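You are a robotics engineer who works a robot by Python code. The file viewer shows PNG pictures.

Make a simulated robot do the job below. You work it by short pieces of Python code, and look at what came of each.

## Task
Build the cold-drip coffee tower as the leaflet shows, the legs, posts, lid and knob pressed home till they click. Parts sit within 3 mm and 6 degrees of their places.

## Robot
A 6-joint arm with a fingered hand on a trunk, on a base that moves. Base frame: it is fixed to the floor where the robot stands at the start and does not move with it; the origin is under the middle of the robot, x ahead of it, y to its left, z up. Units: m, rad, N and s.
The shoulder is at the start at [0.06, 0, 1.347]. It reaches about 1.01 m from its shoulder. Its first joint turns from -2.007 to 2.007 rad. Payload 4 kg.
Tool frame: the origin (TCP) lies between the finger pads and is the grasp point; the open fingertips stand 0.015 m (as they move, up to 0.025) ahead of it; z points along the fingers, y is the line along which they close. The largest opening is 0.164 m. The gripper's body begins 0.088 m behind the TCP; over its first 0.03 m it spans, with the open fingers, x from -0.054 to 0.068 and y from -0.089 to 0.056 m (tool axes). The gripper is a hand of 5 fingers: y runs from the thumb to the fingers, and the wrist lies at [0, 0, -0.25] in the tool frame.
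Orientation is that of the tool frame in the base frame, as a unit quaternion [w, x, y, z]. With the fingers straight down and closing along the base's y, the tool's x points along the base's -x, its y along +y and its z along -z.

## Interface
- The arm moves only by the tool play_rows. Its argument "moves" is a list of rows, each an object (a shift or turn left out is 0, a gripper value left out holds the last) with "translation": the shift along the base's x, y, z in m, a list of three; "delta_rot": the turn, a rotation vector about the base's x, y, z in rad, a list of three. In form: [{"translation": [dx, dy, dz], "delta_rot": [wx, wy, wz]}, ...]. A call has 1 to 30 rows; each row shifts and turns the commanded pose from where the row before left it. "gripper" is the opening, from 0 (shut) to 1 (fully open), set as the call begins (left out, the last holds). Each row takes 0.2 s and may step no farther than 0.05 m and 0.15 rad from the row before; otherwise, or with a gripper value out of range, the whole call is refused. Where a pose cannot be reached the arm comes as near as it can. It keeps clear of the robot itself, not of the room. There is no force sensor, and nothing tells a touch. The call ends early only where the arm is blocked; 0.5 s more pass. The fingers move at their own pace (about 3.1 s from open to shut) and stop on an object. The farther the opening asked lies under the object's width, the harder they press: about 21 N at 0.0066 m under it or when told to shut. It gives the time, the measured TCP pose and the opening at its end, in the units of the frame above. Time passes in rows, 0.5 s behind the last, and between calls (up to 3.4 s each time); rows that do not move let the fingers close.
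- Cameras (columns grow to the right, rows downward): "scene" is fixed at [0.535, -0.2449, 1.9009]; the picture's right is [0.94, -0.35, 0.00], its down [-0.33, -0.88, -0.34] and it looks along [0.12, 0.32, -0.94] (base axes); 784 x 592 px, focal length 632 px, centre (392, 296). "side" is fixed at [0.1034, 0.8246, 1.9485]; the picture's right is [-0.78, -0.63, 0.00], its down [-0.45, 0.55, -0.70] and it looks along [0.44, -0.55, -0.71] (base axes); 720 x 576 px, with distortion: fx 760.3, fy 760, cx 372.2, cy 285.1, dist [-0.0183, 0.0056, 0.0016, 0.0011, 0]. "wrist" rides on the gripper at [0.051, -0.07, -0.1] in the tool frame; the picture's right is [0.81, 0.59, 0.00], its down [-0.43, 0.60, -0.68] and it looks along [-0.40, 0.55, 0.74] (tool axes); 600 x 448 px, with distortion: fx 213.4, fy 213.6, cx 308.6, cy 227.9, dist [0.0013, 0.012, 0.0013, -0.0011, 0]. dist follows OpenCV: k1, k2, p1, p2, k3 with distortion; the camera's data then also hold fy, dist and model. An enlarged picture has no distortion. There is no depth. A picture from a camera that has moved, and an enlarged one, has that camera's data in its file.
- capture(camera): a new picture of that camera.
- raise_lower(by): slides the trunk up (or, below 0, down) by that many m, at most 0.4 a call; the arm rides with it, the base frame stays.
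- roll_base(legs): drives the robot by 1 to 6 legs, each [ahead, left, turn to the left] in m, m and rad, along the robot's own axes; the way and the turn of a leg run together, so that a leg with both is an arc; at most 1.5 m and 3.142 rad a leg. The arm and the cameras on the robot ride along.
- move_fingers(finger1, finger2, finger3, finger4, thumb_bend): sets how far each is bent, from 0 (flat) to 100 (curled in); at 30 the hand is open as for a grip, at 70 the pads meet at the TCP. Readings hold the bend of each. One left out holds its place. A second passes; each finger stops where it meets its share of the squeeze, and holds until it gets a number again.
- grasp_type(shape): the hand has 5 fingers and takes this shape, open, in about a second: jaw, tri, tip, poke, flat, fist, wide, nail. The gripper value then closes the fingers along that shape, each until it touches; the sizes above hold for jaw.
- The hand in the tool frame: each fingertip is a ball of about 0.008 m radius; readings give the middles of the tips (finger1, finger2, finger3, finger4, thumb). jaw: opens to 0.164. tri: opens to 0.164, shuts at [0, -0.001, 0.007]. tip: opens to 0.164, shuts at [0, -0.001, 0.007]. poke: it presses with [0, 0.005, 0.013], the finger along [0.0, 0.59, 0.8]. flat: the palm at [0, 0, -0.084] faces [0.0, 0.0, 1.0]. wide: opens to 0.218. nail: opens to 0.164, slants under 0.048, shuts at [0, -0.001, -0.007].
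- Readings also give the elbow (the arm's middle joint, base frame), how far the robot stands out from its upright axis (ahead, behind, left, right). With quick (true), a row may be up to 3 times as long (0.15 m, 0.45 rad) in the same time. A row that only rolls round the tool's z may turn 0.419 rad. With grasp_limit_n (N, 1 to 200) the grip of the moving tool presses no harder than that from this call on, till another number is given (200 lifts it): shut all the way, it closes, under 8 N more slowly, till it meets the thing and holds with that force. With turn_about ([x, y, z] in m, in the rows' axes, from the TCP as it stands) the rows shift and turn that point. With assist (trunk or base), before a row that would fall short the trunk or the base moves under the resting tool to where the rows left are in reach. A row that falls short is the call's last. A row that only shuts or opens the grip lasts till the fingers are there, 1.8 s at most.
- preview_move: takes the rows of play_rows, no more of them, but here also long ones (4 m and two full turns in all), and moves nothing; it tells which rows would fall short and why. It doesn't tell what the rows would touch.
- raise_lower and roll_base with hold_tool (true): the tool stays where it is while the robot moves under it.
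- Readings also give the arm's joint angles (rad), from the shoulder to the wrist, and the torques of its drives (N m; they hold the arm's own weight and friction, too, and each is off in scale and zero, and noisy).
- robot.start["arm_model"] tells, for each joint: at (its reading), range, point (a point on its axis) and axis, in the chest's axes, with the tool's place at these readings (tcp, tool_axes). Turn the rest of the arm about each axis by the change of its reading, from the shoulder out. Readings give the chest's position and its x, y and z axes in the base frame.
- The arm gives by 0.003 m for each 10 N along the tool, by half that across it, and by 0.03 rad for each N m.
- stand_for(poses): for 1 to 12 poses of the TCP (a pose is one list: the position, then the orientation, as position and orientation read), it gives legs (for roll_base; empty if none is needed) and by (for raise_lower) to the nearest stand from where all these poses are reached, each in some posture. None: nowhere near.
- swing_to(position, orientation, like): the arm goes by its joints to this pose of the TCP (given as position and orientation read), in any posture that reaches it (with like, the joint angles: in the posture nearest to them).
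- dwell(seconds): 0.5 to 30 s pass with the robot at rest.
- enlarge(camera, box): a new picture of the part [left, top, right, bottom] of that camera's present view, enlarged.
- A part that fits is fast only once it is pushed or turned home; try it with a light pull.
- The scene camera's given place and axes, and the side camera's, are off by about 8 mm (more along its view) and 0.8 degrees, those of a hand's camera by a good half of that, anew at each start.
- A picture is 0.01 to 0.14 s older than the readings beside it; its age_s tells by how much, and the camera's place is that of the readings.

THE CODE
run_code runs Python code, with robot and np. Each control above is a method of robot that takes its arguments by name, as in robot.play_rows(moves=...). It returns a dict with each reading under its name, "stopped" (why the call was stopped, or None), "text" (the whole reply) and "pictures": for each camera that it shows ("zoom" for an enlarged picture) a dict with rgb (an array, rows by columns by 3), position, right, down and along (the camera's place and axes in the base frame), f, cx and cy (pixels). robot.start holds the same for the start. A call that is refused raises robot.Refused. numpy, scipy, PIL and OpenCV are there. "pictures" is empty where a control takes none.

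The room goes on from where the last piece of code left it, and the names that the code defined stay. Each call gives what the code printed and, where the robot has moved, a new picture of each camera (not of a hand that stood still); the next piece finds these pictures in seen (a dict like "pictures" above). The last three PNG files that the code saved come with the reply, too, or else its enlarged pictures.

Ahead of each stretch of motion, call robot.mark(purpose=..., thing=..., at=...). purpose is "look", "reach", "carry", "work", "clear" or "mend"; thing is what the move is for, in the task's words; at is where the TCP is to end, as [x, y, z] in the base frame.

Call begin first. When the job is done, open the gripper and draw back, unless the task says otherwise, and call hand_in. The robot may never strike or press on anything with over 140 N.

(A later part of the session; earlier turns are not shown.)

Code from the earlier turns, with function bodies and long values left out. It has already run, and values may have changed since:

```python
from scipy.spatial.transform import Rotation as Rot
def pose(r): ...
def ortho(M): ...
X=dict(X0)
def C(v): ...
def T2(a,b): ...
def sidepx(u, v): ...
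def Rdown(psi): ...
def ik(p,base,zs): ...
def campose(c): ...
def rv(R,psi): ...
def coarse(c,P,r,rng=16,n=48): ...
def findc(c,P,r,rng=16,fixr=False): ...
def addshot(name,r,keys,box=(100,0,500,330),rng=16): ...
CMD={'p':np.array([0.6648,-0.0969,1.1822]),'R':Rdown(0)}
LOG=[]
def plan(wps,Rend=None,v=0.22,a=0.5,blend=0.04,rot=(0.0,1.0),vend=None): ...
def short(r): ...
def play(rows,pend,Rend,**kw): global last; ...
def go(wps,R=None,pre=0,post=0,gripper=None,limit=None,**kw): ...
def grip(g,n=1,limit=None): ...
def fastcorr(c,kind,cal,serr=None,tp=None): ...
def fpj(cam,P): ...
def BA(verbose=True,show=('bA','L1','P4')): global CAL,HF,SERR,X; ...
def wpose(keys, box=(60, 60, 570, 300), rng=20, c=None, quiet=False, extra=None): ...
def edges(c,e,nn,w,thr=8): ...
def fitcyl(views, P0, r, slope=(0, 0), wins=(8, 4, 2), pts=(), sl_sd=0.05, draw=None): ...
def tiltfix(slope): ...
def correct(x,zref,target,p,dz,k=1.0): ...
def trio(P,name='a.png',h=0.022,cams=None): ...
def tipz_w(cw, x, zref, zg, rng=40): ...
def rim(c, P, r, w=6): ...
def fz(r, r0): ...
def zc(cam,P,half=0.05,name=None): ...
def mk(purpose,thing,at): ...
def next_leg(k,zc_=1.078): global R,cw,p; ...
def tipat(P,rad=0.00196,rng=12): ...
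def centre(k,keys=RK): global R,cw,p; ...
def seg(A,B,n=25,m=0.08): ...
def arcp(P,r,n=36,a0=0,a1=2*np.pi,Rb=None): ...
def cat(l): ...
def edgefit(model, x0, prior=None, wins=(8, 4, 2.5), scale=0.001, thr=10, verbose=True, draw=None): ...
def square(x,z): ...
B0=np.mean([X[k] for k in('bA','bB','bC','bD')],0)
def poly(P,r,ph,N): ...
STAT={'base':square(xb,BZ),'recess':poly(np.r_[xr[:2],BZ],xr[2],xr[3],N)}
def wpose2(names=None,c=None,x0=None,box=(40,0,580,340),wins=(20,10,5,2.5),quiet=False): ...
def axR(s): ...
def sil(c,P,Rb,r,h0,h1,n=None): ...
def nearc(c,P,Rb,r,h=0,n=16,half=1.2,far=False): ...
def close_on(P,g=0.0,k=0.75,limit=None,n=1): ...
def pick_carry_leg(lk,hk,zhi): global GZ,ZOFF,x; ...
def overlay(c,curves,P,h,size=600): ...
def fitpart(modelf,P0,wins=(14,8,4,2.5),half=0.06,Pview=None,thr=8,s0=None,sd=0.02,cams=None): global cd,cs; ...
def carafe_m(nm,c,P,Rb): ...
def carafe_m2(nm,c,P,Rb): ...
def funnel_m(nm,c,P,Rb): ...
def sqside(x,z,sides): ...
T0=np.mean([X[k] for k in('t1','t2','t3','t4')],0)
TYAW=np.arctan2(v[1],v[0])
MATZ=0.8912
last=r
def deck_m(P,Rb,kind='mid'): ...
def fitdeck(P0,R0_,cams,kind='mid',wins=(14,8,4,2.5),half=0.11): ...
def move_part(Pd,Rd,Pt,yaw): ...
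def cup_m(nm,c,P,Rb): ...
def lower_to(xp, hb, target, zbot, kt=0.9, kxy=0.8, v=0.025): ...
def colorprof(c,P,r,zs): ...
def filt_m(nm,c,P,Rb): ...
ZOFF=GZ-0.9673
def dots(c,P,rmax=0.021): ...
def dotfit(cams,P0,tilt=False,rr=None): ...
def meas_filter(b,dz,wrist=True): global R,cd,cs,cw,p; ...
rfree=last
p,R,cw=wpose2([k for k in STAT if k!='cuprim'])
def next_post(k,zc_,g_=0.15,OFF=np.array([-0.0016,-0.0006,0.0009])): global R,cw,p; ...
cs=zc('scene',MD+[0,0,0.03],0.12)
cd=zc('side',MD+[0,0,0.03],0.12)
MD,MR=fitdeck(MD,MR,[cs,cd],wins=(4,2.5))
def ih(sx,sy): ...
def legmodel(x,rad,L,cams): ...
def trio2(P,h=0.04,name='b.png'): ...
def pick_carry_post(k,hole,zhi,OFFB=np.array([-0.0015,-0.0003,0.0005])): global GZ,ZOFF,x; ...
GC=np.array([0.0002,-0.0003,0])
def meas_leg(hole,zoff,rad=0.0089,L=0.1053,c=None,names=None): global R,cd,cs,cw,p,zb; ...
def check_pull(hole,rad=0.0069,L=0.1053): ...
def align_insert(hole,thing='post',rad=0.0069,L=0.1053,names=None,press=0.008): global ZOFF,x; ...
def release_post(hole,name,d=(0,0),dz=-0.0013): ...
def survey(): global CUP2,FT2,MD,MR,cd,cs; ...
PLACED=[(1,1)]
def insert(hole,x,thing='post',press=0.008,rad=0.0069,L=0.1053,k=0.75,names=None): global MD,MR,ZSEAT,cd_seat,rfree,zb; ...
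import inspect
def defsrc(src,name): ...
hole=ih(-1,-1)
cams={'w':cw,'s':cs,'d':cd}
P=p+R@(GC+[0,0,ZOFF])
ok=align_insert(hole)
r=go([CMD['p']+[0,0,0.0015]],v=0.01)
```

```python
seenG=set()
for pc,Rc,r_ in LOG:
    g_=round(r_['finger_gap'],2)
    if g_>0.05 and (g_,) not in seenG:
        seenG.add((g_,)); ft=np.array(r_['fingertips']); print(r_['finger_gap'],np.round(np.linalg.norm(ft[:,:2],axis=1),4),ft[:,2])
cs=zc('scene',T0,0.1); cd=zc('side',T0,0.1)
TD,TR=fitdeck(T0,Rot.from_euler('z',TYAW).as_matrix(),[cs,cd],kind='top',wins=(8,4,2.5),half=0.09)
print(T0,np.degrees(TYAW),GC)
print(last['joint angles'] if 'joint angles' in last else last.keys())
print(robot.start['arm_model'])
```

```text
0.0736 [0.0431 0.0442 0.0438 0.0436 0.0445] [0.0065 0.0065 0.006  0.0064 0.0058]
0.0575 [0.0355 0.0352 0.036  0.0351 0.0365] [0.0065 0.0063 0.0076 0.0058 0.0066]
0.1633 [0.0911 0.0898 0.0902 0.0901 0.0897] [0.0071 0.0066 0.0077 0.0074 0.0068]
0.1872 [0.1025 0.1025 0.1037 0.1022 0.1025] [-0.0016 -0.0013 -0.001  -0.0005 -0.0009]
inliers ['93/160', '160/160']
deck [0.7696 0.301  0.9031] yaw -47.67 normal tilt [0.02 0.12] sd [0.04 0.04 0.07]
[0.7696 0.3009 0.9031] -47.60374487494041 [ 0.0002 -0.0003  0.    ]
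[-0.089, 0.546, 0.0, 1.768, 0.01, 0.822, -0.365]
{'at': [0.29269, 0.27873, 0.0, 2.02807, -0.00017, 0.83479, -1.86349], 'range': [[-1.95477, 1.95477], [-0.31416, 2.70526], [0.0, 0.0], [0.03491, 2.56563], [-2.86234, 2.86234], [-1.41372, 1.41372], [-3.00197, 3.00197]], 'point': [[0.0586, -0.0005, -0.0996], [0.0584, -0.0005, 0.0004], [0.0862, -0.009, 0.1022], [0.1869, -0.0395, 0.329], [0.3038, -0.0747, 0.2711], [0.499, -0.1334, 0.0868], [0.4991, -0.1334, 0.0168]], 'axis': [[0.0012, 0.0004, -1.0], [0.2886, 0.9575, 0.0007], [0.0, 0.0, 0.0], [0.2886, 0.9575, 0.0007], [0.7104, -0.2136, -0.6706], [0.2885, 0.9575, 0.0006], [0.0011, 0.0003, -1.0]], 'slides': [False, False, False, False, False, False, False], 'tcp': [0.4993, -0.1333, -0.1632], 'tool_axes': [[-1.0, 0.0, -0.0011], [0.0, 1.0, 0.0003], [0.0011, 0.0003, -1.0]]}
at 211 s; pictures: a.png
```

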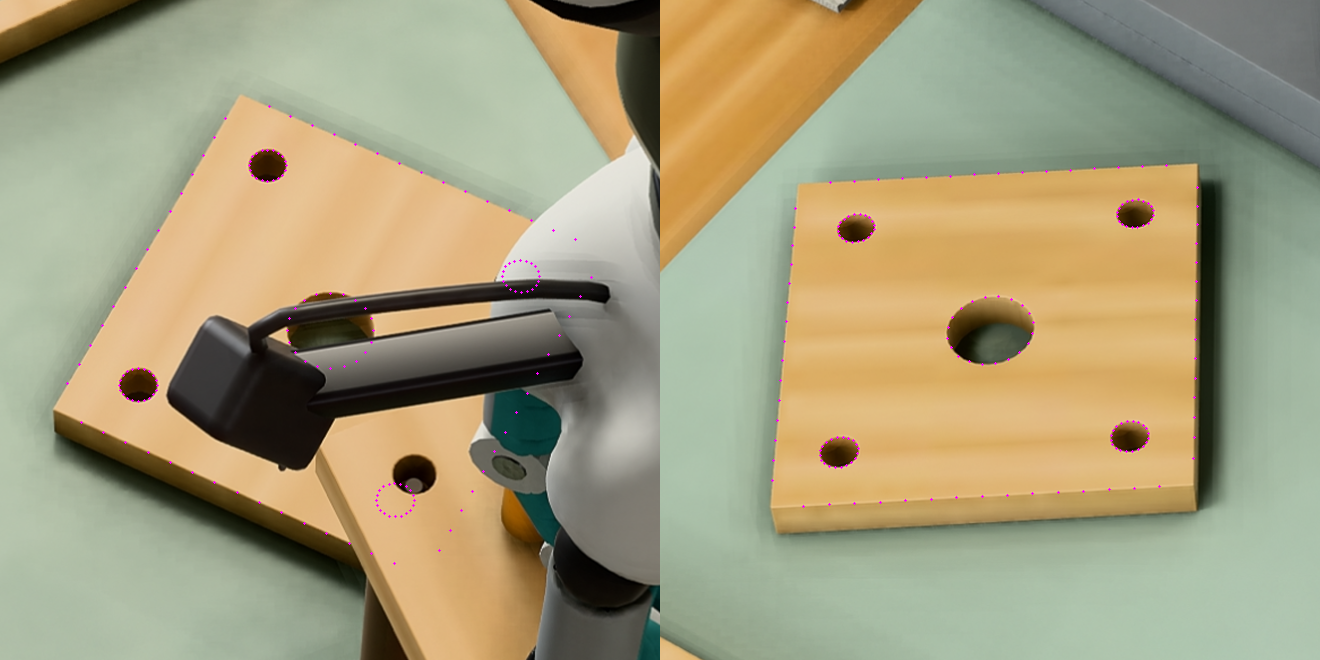

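```python
release_post(hole,'A',(0,0),dz=-0.0030)
PLACED.append((-1,-1))
PSIT=np.degrees(np.arctan2(TR[1,0],TR[0,0])); print(PSIT)
RT=Rdown(PSIT); ydir=RT[:,1]
TG=np.r_[TD[:2]+0.0064*ydir[:2],0.9068]-RT@GC
OFF=np.array([-0.0014,-0.0006,0.0009])
g=TG-OFF+[0,0,0.022]; c0=CMD['p'].copy()
mk('reach','top deck',TG)
w=[np.r_[c0[:2],1.225],np.r_[g[:2]+[0,0.004],1.215],np.r_[g[:2],1.0],g]; kw=dict(v=0.22,a=0.4,blend=[0.035,0.06,0.02],rot=(0.15,0.55))
rows,pe,Re=plan(w,RT,**kw); print(len(rows),robot.preview_move(moves=rows[:30])['text'].split('\n')[0])
print(np.round(c0+np.cumsum([r_['translation'] for r_ in rows],0),3))
r=go(w,RT,gripper=0.645,limit=200,post=1,**kw)
p,R,cw=wpose2(box=(0,0,600,400))
print(r['fingertips'])
cs=zc('scene',T0,0.1); cd=zc('side',T0,0.1)
TD2,TR2=fitdeck(TD,TR,[cw,cd],kind='top',wins=(8,4,2.5),half=0.1)
print('grip target - tcp mm',np.round((TG-p)*1000,2))
```

```text
t=212.3 stop=None pos=[0.7645 0.085  1.1307] read-cmd(mm)=[ 0.2 -0.9  0.6] rot=[0.07 0.1  0.08] gap=0.0112 bend=[69.0, 68.0, 69.0, 69.0, 67.0] chestz=1.3459
t=213.7 stop=None pos=[0.7648 0.0853 1.1281] read-cmd(mm)=[ 0.5 -0.6 -2. ] rot=[0.19 0.29 0.08] gap=0.0335 bend=[62.0, 62.0, 62.0, 62.0, 62.0] chestz=1.3458
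-47.667738667359124
16 every row is in reach
[[0.764 0.086 1.138]
 [0.764 0.086 1.161]
 [0.764 0.087 1.199]
 [0.766 0.117 1.223]
 [0.768 0.16  1.222]
 [0.771 0.204 1.22 ]
 [0.773 0.247 1.218]
 [0.775 0.288 1.207]
 [0.776 0.308 1.17 ]
 [0.776 0.308 1.127]
 [0.776 0.308 1.084]
 [0.776 0.307 1.04 ]
 [0.776 0.306 0.997]
 [0.776 0.306 0.959]
 [0.776 0.306 0.936]
 [0.776 0.306 0.928]]
t=217.3 stop=None pos=[0.7765 0.3066 0.9269] read-cmd(mm)=[ 0.4  0.6 -1. ] rot=[0.09 0.21 0.02] gap=0.141 bend=[36.0, 36.0, 36.0, 36.0, 36.0] chestz=1.3473
wpose [0.7761 0.3068 0.9278] true-cmd [-0.05  0.81 -0.07] rot [0.21 0.05 0.11] sd [0.04 0.03 0.05] ['174/944'] dev [-0.4  0.  -0.2]
[[0.0736, -0.024, 0.007], [0.0454, 0.0634, 0.007], [-0.0467, 0.0627, 0.0071], [-0.0747, -0.0238, 0.0071], [-0.0005, -0.0781, 0.0067]]
inliers ['118/160', '127/160']
deck [0.7697 0.3009 0.903 ] yaw -47.63 normal tilt [-0.04  0.04] sd [0.03 0.02 0.05]
grip target - tcp mm [ -1.35  -1.41 -21.03]
at 217 s; pictures: scene, wrist, side, a.png
```

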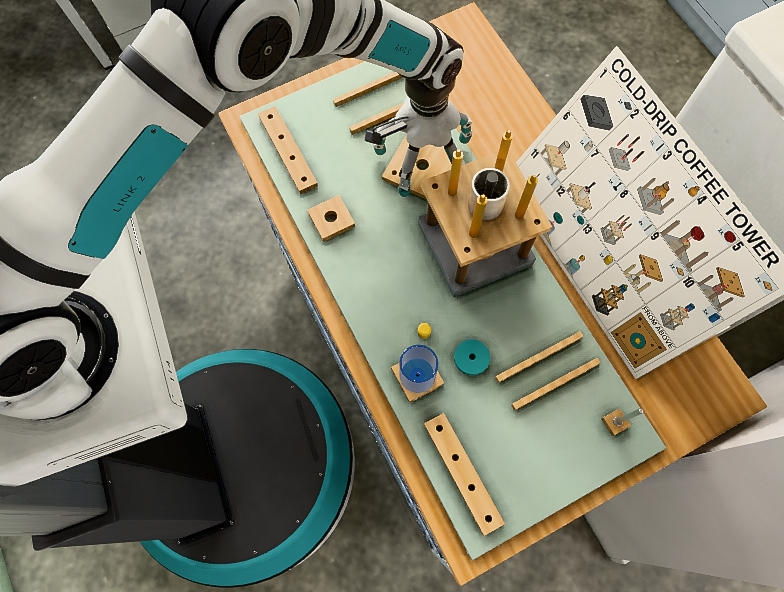

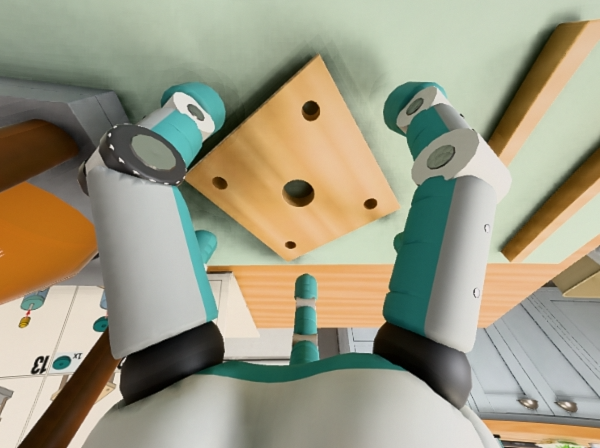

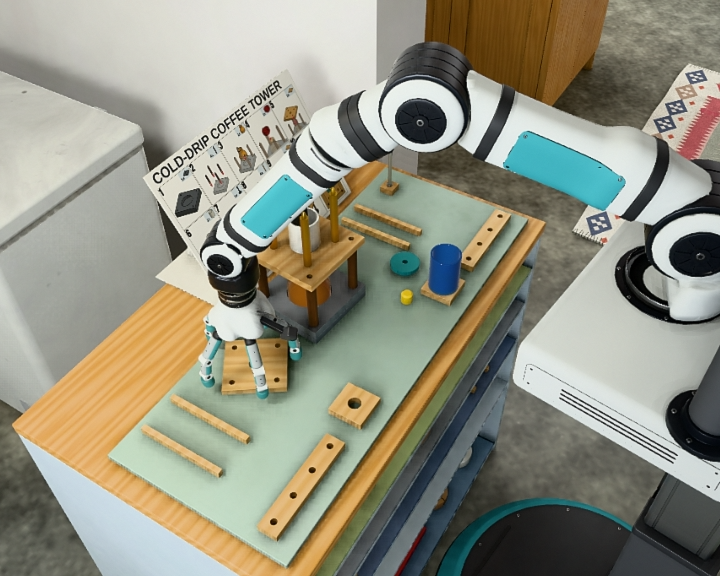

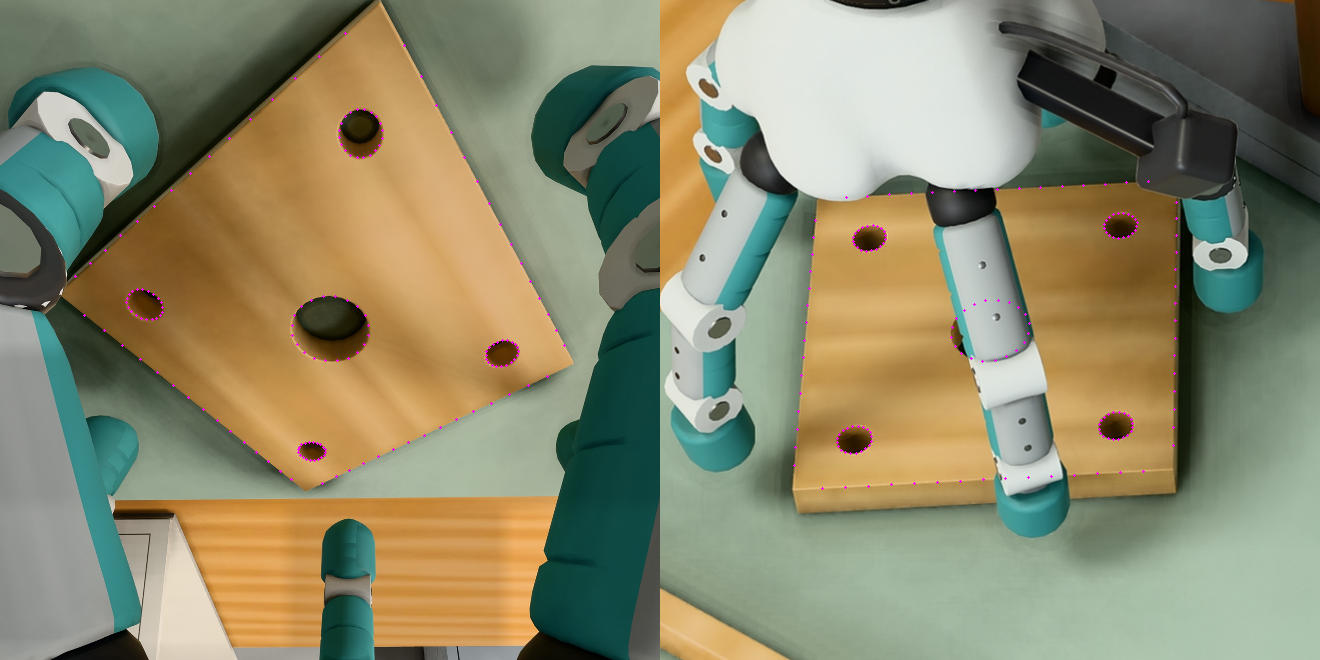

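```python
d=TG-p; d[:2]*=0.8; d[2]+=0.0003
r=go([CMD['p']+d],v=0.06,a=0.2)
rf0=r
p,R,cw=wpose2(box=(0,0,600,400)); print('grip target - tcp mm',np.round((TG-p)*1000,2))
ft=np.array(r['fingertips']); print('tip heights over mat mm',np.round(((p+ft@R.T)[:,2]-MATZ)*1000,1))
if abs(TG[2]-p[2])<0.0013 and np.linalg.norm((TG-p)[:2])<0.002:
    r=grip(0.0,n=1,limit=16); print(r['fingertips'])
    p,R,cw=wpose2(['base','middeck'],box=(0,0,600,400))
cd=zc('side',T0,0.1)
TD2,TR2=fitdeck(TD,TR,[cw,cd],kind='top',wins=(8,4,2.5),half=0.1)
```

```text
t=218.4 stop=None pos=[0.7751 0.3029 0.907 ] read-cmd(mm)=[ 0.1 -1.9 -0.2] rot=[0.09 0.21 0.02] gap=0.141 bend=[36.0, 36.0, 36.0, 36.0, 36.0] chestz=1.3473
wpose [0.7739 0.3042 0.9076] true-cmd [-1.14 -0.63  0.42] rot [0.19 0.09 0.07] sd [0.02 0.02 0.04] ['165/944'] dev [-0.8  0.5 -0.3]
grip target - tcp mm [ 0.82  1.16 -0.79]
tip heights over mat mm [9.6 9.6 9.2 9.  9.6]
t=220.1 stop=None pos=[0.7752 0.3027 0.9073] read-cmd(mm)=[ 0.2 -2.1  0.1] rot=[0.05 0.1  0.02] gap=0.115 bend=[43.0, 43.0, 42.0, 43.0, 41.0] chestz=1.3473
[[0.0614, -0.0198, 0.0077], [0.0379, 0.0528, 0.0073], [-0.037, 0.0527, 0.0059], [-0.0601, -0.0199, 0.0059], [-0.0001, -0.0687, 0.0057]]
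wpose [0.7746 0.3037 0.9073] true-cmd [-0.41 -1.15  0.18] rot [ 0.05 -0.05 -0.06] sd [1.34 0.84 0.76] ['10/340'] dev [-0.2  0.1 -0.8]
inliers ['40/160', '98/160']
deck [0.7674 0.2998 0.9036] yaw -47.33 normal tilt [-0.04  0.25] sd [0.06 0.05 0.09]
at 220 s; pictures: scene, wrist, side, a.png
```

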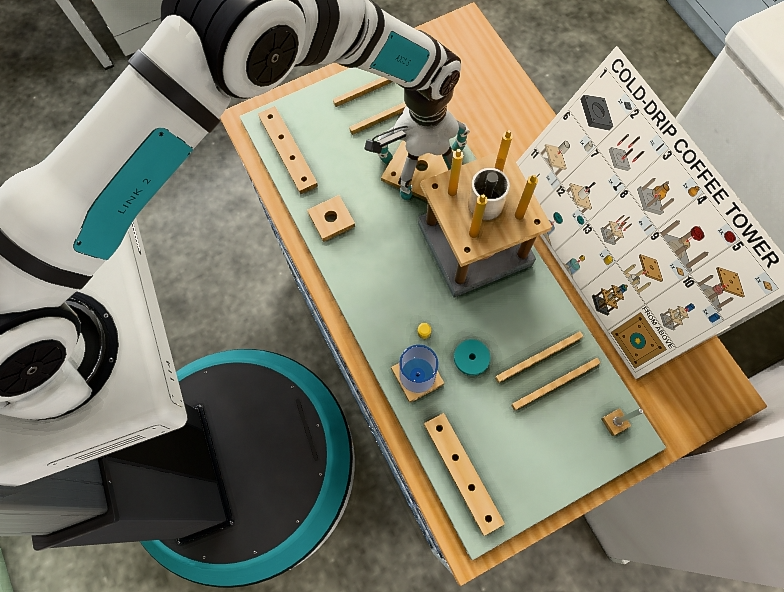

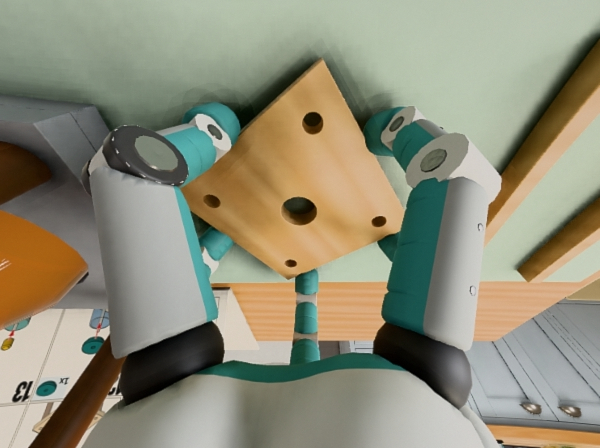

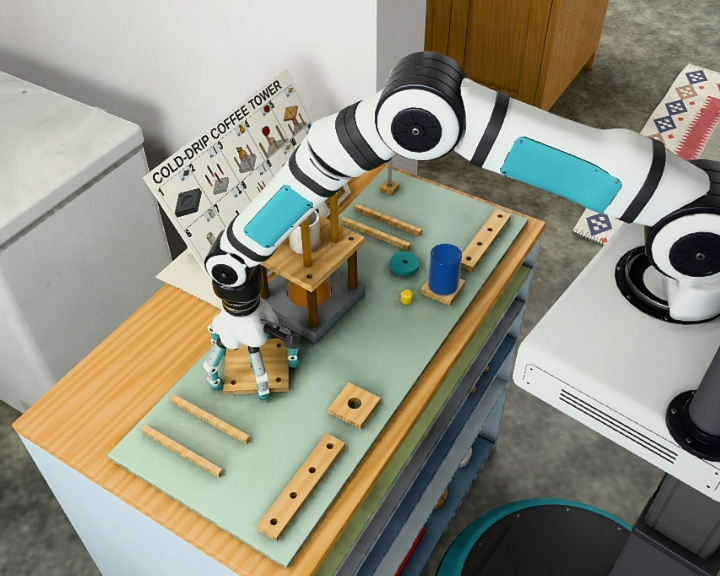

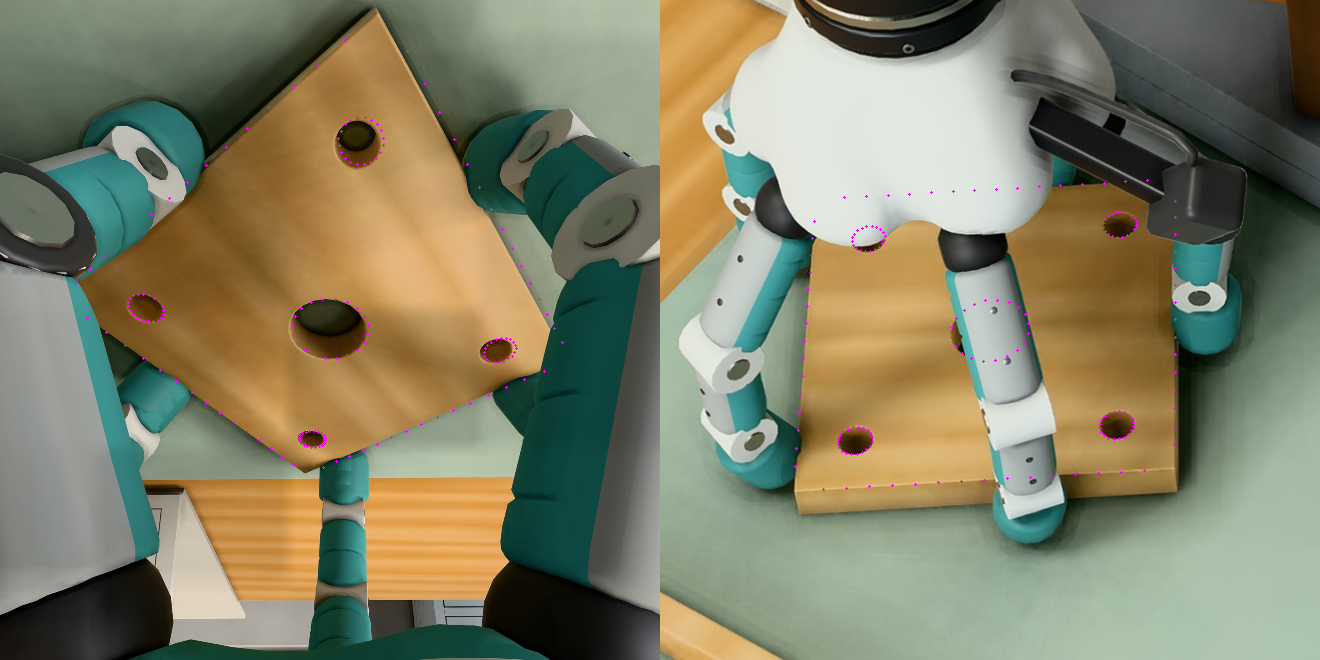

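```python
TDw,TRw=fitdeck(TD2,TR2,[cw],kind='top',wins=(8,4,2.5),half=0.1)
DT=R.T@(TDw-p); DRT=R.T@TRw; print('deck in tool',DT)
for k in ['topsq','t0','t1','t2','t3','t4']: STAT.pop(k,None)
cs=zc('scene',MD+[0,0,0.06],0.13)
MD,MR=fitdeck(MD,MR,[cs,zc('side',MD+[0,0,0.04],0.13)],wins=(6,4,2.5)); STAT['middeck']=deck_m(MD,MR)
for s in PLACED:
    P=ih(*s)+[0,0,0.1163]; STAT['post%d%d'%s]=cat([arcp(P,0.00196,12),arcp(P-[0,0,0.011],0.0069,20)])
MYAW=np.arctan2(MR[1,0],MR[0,0]); TSEAT=MD+MR@[0,0,0.1173]; print(TSEAT,np.degrees(MYAW))
Rt=Rot.from_euler('z',MYAW-np.pi/2).as_matrix()
Rh=Rt@DRT.T; ph=TSEAT+[0,0,0.0175]-Rh@DT
Rc=Rh@R.T@CMD['R']; g=ph-np.array([-0.0015,-0.0003,0.001]); c0=CMD['p'].copy()
mk('carry','top deck',TSEAT-Rh@DT)
w=[c0+[0,0.002,0.05],np.r_[c0[0],c0[1]+0.012,1.225],np.r_[g[:2],1.225],g]; kw=dict(v=0.18,a=0.25,blend=[0.03,0.045,0.028],rot=(0.12,0.8))
rows,pe,Re=plan(w,Rc,**kw); print(len(rows),robot.preview_move(moves=rows[:30])['text'].split('\n')[0])
print(np.round(c0+np.cumsum([r_['translation'] for r_ in rows],0),3))
```

```text
inliers ['105/160']
deck [0.7684 0.299  0.9025] yaw -47.37 normal tilt [-0.03  0.17] sd [0.05 0.03 0.07]
deck in tool [ 0.0007 -0.0078  0.0048]
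inliers ['107/240', '69/240']
deck [0.8002 0.1266 1.0422] yaw 2.79 normal tilt [0.03 0.02] sd [0.04 0.05 0.09]
[0.8003 0.1266 1.1595] 2.7865986059617707
19 every row is in reach
[[0.775 0.305 0.912]
 [0.775 0.306 0.926]
 [0.775 0.306 0.949]
 [0.775 0.308 0.981]
 [0.775 0.309 1.015]
 [0.775 0.31  1.05 ]
 [0.775 0.312 1.084]
 [0.775 0.313 1.119]
 [0.775 0.314 1.153]
 [0.775 0.315 1.188]
 [0.778 0.301 1.218]
 [0.784 0.268 1.225]
 [0.79  0.234 1.225]
 [0.796 0.2   1.225]
 [0.802 0.166 1.225]
 [0.808 0.135 1.22 ]
 [0.81  0.127 1.199]
 [0.81  0.127 1.185]
 [0.81  0.127 1.181]]
at 220 s; pictures: scene, wrist, side, a.png
```

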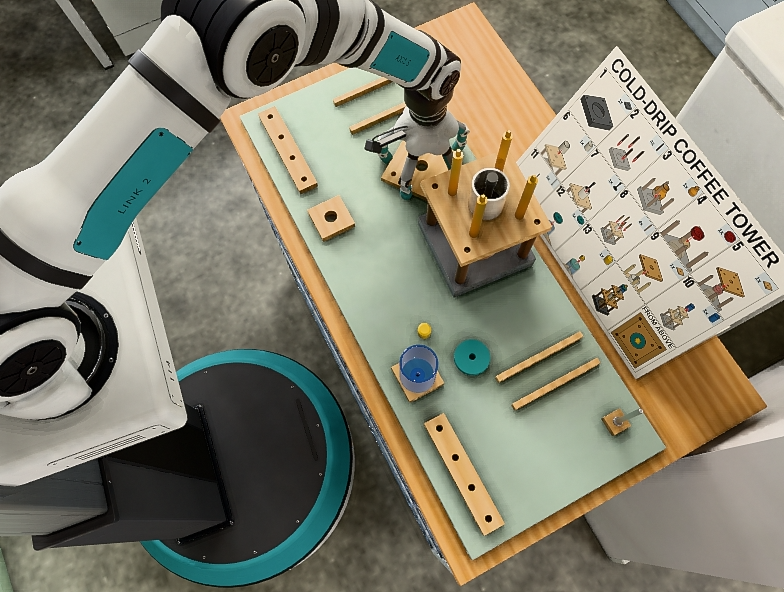

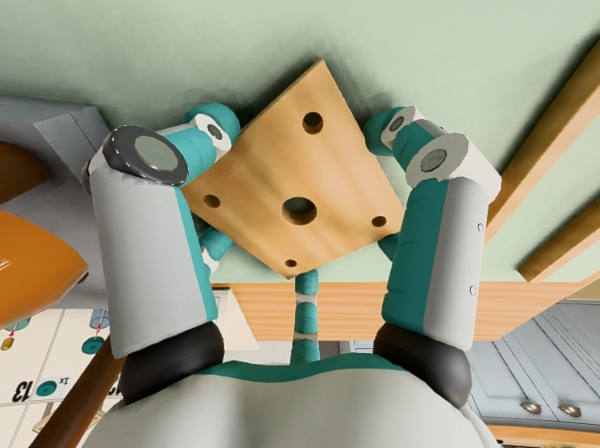

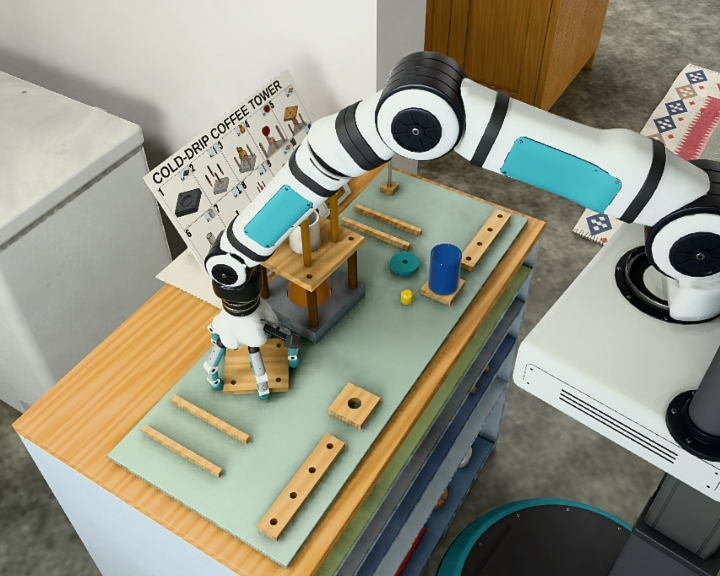

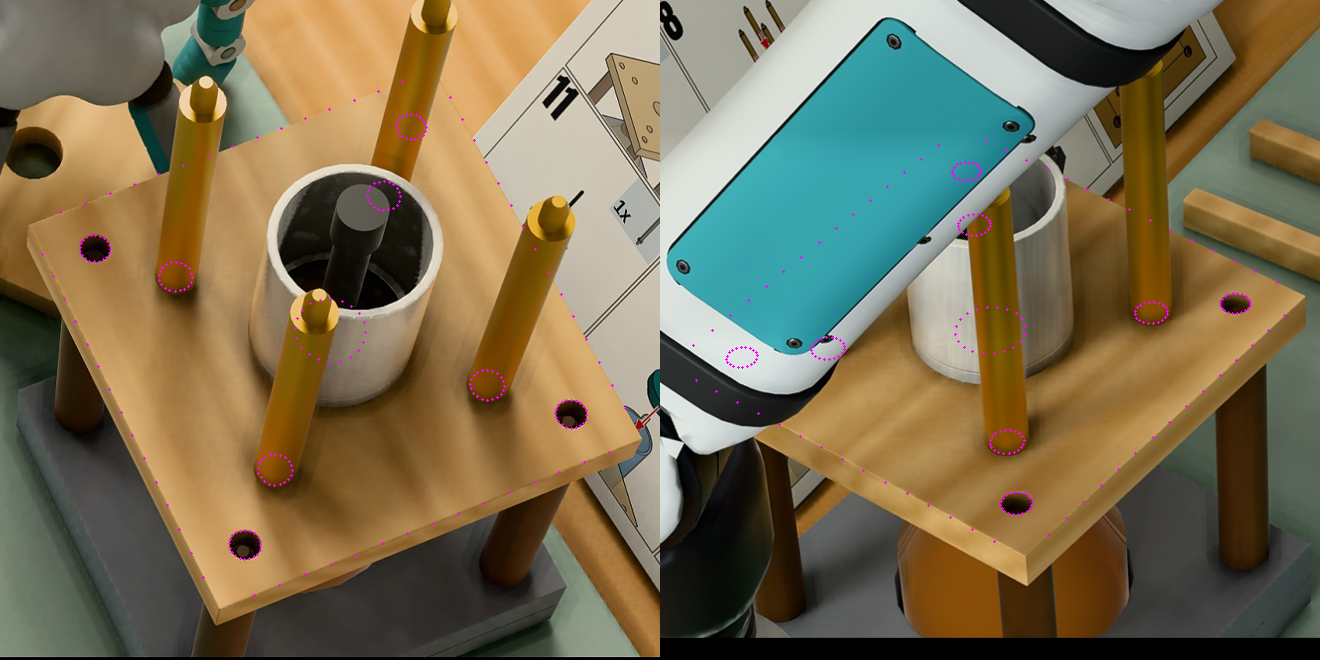

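```python
for s in PLACED:
    f=findc(cs,ih(*s)+[0,0,0.1163],0.00196,10); print(s,None if f is None else (np.round(f['d'],1),round(f['r']*1000,2)))
r=go(w,Rc,post=1,**kw); print(r['fingertips'])
p,R,cw=wpose2(box=(0,0,600,400))
cs=zc('scene',TSEAT,0.11); cd=zc('side',TSEAT,0.11)
TDw,TRw=fitdeck(p+R@DT,R@DRT,[cw],kind='top',wins=(14,8,4,2.5),half=0.1); print('deck in tool',R.T@(TDw-p))
TD2,TR2=fitdeck(TDw,TRw,[cs,cd],kind='top',wins=(8,4,2.5),half=0.1)
print('deck - seat mm',np.round((TD2-TSEAT)*1000,2))
```

```text
(1, 1) (array([-0. ,  0.5]), np.float64(2.0))
(-1, 1) (array([0.1, 0.4]), np.float64(2.05))
(1, -1) (array([-0.1,  0.5]), np.float64(1.98))
(-1, -1) (array([0. , 0.4]), np.float64(2.03))
t=224.5 stop=None pos=[0.8102 0.1268 1.1802] read-cmd(mm)=[ 0.7  0.3 -0.6] rot=[ 0.18 -0.24  0.11] gap=0.1105 bend=[43.0, 45.0, 45.0, 43.0, 42.0] chestz=1.346
[[0.0603, -0.0217, 0.0068], [0.0335, 0.0489, 0.0074], [-0.0339, 0.0489, 0.007], [-0.0586, -0.0213, 0.0059], [-0.0003, -0.0693, 0.0061]]
wpose [0.81   0.1276 1.181 ] true-cmd [0.49 1.14 0.12] rot [ 0.08 -0.18  0.2 ] sd [0.06 0.05 0.15] ['128/756'] dev [0.2 1.2 0.1]
inliers ['105/160']
deck [0.8    0.128  1.1758] yaw -87.08 normal tilt [ 0.38 -0.06] sd [0.04 0.02 0.07]
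deck in tool [ 0.0008 -0.01    0.0051]
inliers ['79/160', '102/160']
deck [0.8    0.1275 1.1758] yaw -87.05 normal tilt [ 0.34 -0.18] sd [0.05 0.05 0.06]
deck - seat mm [-0.29  0.87 16.32]
at 225 s; pictures: scene, wrist, side, a.png
```

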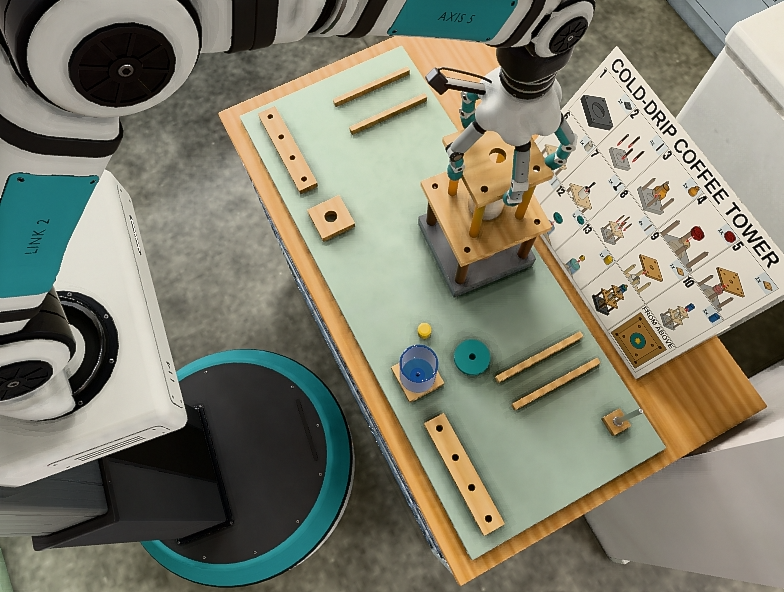

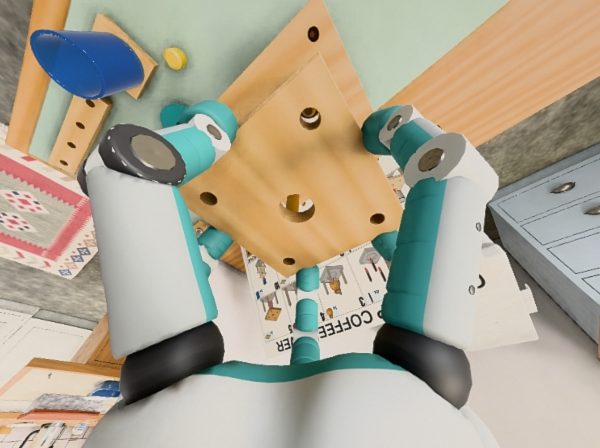

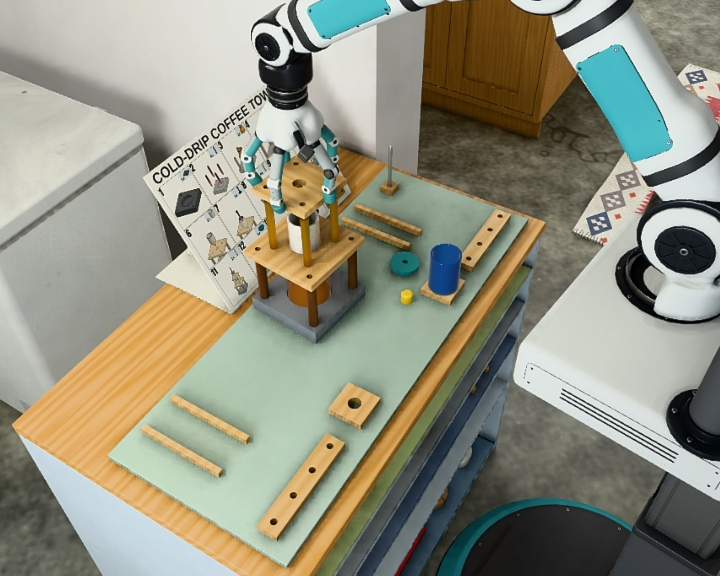

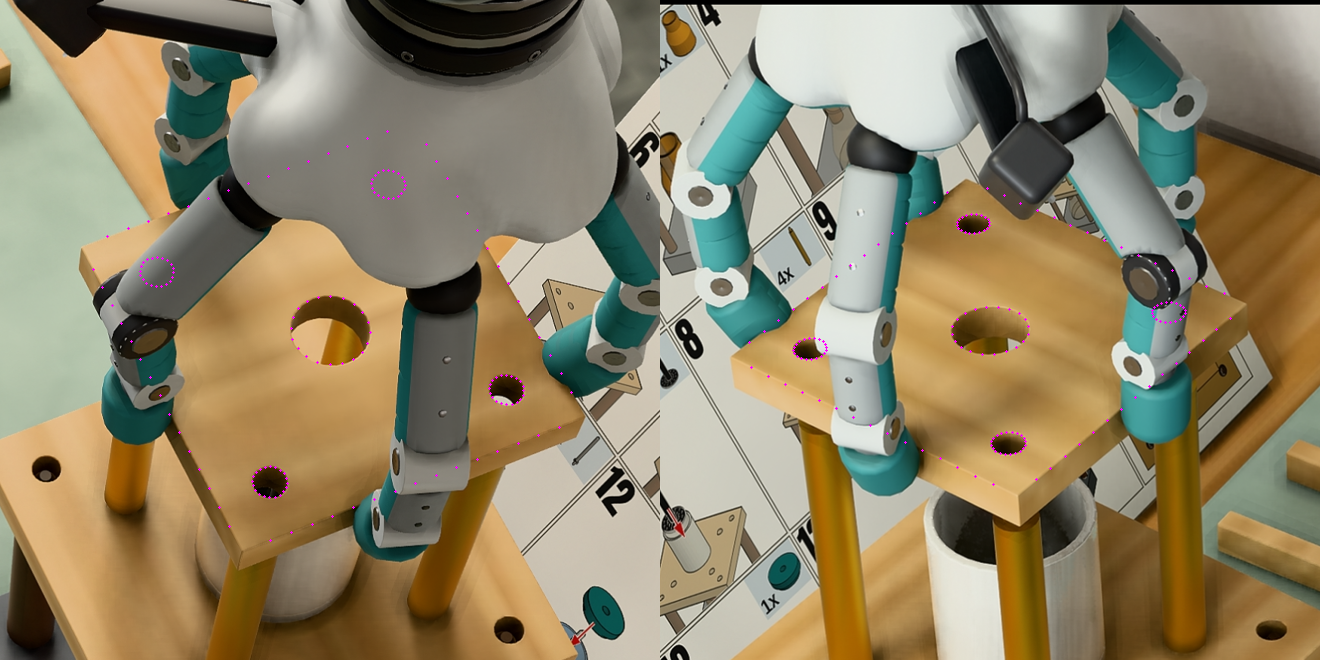

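```python
rfree=last
TT=np.r_[0.79995,0.1262,TSEAT[2]]
g,Rc,Rt=move_part(TD2,TR2,TT,MYAW-np.pi/2-np.radians(0.05))
c0=CMD['p'].copy(); g[:2]=c0[:2]+(g[:2]-c0[:2])*0.8; g[2]-=0.0006
print(np.round((g-c0)*1000,2))
r=go([np.r_[g[:2],c0[2]-0.003],g],Rc,v=0.018,blend=0.002,rot=(0,0.3),post=1); print('N',fz(r,rfree)); print(r['fingertips'])
cs=zc('scene',TSEAT-[0,0,0.04],0.15); cd=zc('side',TSEAT-[0,0,0.04],0.15)
MD,MR=fitdeck(MD,MR,[cs,cd],wins=(6,4,2.5))
TD2,TR2=fitdeck(TT,Rt,[cs,cd],kind='top',wins=(14,8,4,2.5),half=0.1)
print('deck - seat mm',np.round((TD2-TSEAT)*1000,2),'axis',np.round((TD2-B0)[:2]*1000,2))
```

```text
[ -0.05  -1.04 -16.86]
t=225.8 stop=None pos=[0.8095 0.1241 1.1671] read-cmd(mm)=[ 0.  -1.4  3.1] rot=[0.36 0.11 0.32] gap=0.1111 bend=[43.0, 45.0, 45.0, 43.0, 42.0] chestz=1.346
N [-0.6  3.1]
[[0.0603, -0.0217, 0.0068], [0.0335, 0.0489, 0.0074], [-0.0339, 0.0489, 0.007], [-0.0586, -0.0213, 0.0059], [-0.0003, -0.0693, 0.0061]]
inliers ['102/240', '93/240']
deck [0.8001 0.1265 1.0422] yaw 2.81 normal tilt [ 0.05 -0.04] sd [0.04 0.04 0.07]
inliers ['80/160', '98/160']
deck [0.7992 0.1261 1.1611] yaw -87.17 normal tilt [ 0.23 -0.25] sd [0.05 0.04 0.06]
deck - seat mm [-1.08 -0.52  1.63] axis [-0.33  0.39]
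at 226 s; pictures: scene, wrist, side, a.png
```

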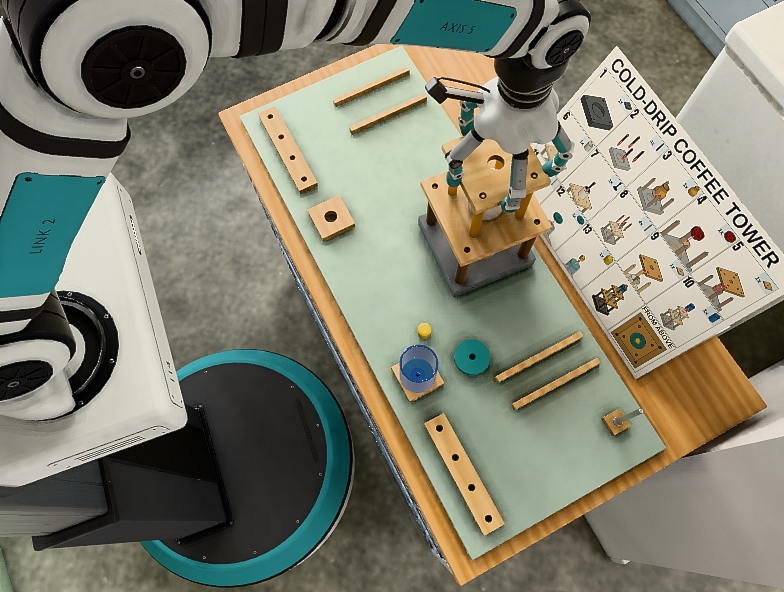

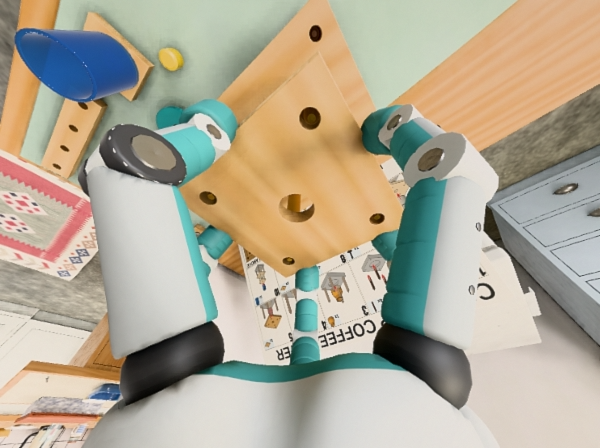

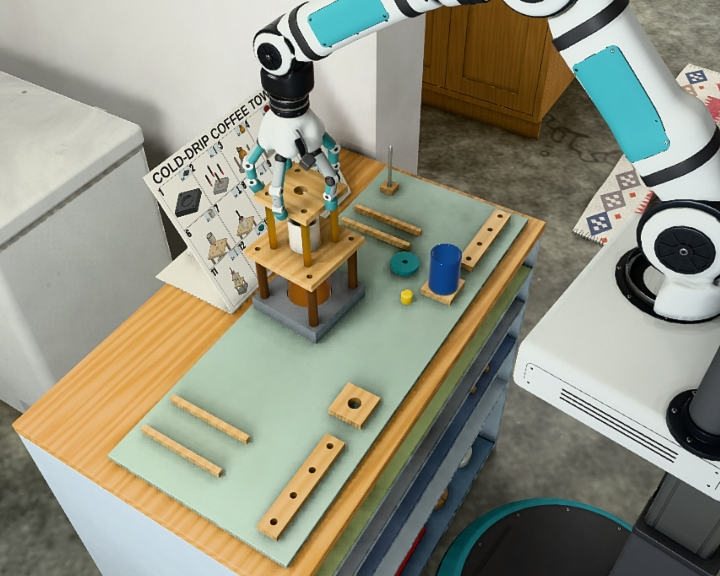

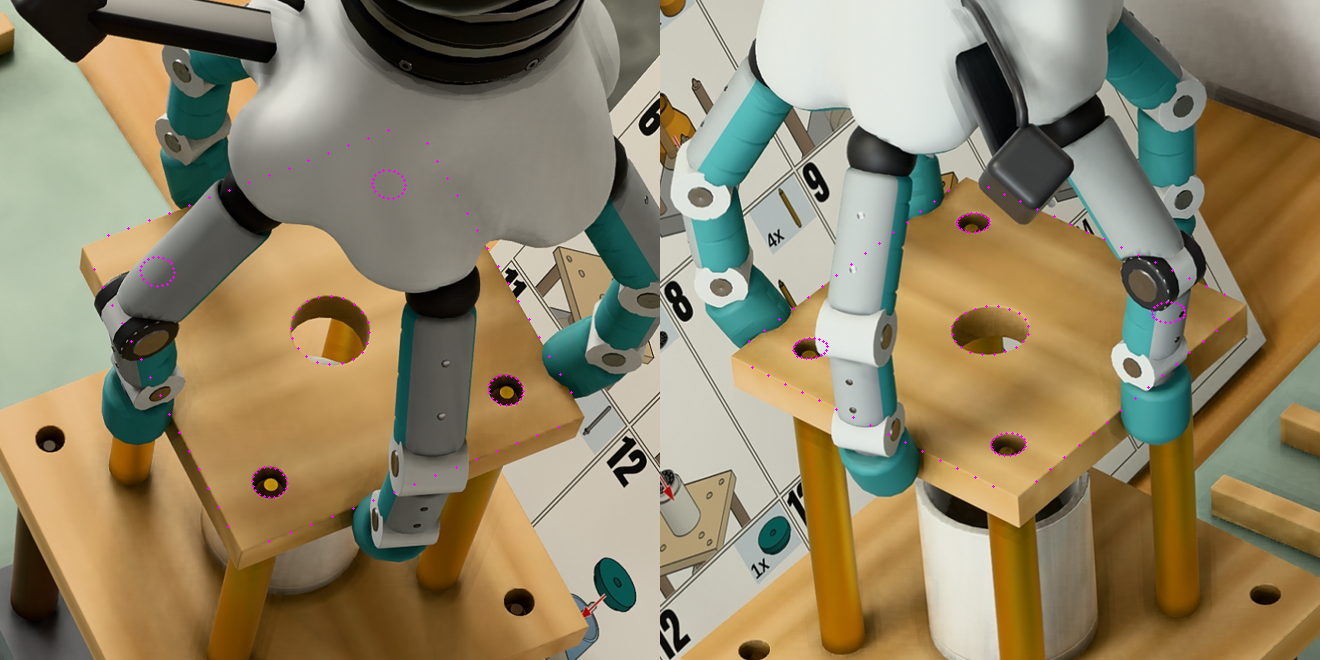

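```python
r=go([CMD['p']+[0.0007,0.0003,-0.0019]],v=0.01,post=1); print('N',fz(r,rfree))
cs=zc('scene',TSEAT-[0,0,0.04],0.15); cd=zc('side',TSEAT-[0,0,0.04],0.15)
MD,MR=fitdeck(MD,MR,[cs,cd],wins=(6,4,2.5))
TD2,TR2=fitdeck(TT,Rt,[cs,cd],kind='top',wins=(14,8,4,2.5),half=0.1)
print('deck - seat mm',np.round((TD2-TSEAT)*1000,2),'axis',np.round((TD2-B0)[:2]*1000,2))
cs=zc('scene',X['tankrim']-[0,0,0.04],0.075); cd=zc('side',X['tankrim']-[0,0,0.04],0.075)
trio(X['tankrim']-[0,0,0.04],'b.png',0.07,(cs,cd))
```

```text
t=226.8 stop=None pos=[0.8108 0.1246 1.1651] read-cmd(mm)=[ 0.6 -1.2  3. ] rot=[0.12 0.18 0.32] gap=0.1107 bend=[43.0, 45.0, 45.0, 43.0, 42.0] chestz=1.346
N [4.6 6.3]
inliers ['94/240', '94/240']
deck [0.8001 0.1264 1.0422] yaw 2.8 normal tilt [ 0.03 -0.02] sd [0.05 0.04 0.07]
inliers ['79/160', '93/160']
deck [0.7991 0.1257 1.1594] yaw -87.16 normal tilt [ 0.06 -0.02] sd [0.05 0.05 0.07]
deck - seat mm [-1.19 -0.86 -0.12] axis [-0.44  0.05]
at 227 s; pictures: scene, wrist, side, a.png, b.png
```

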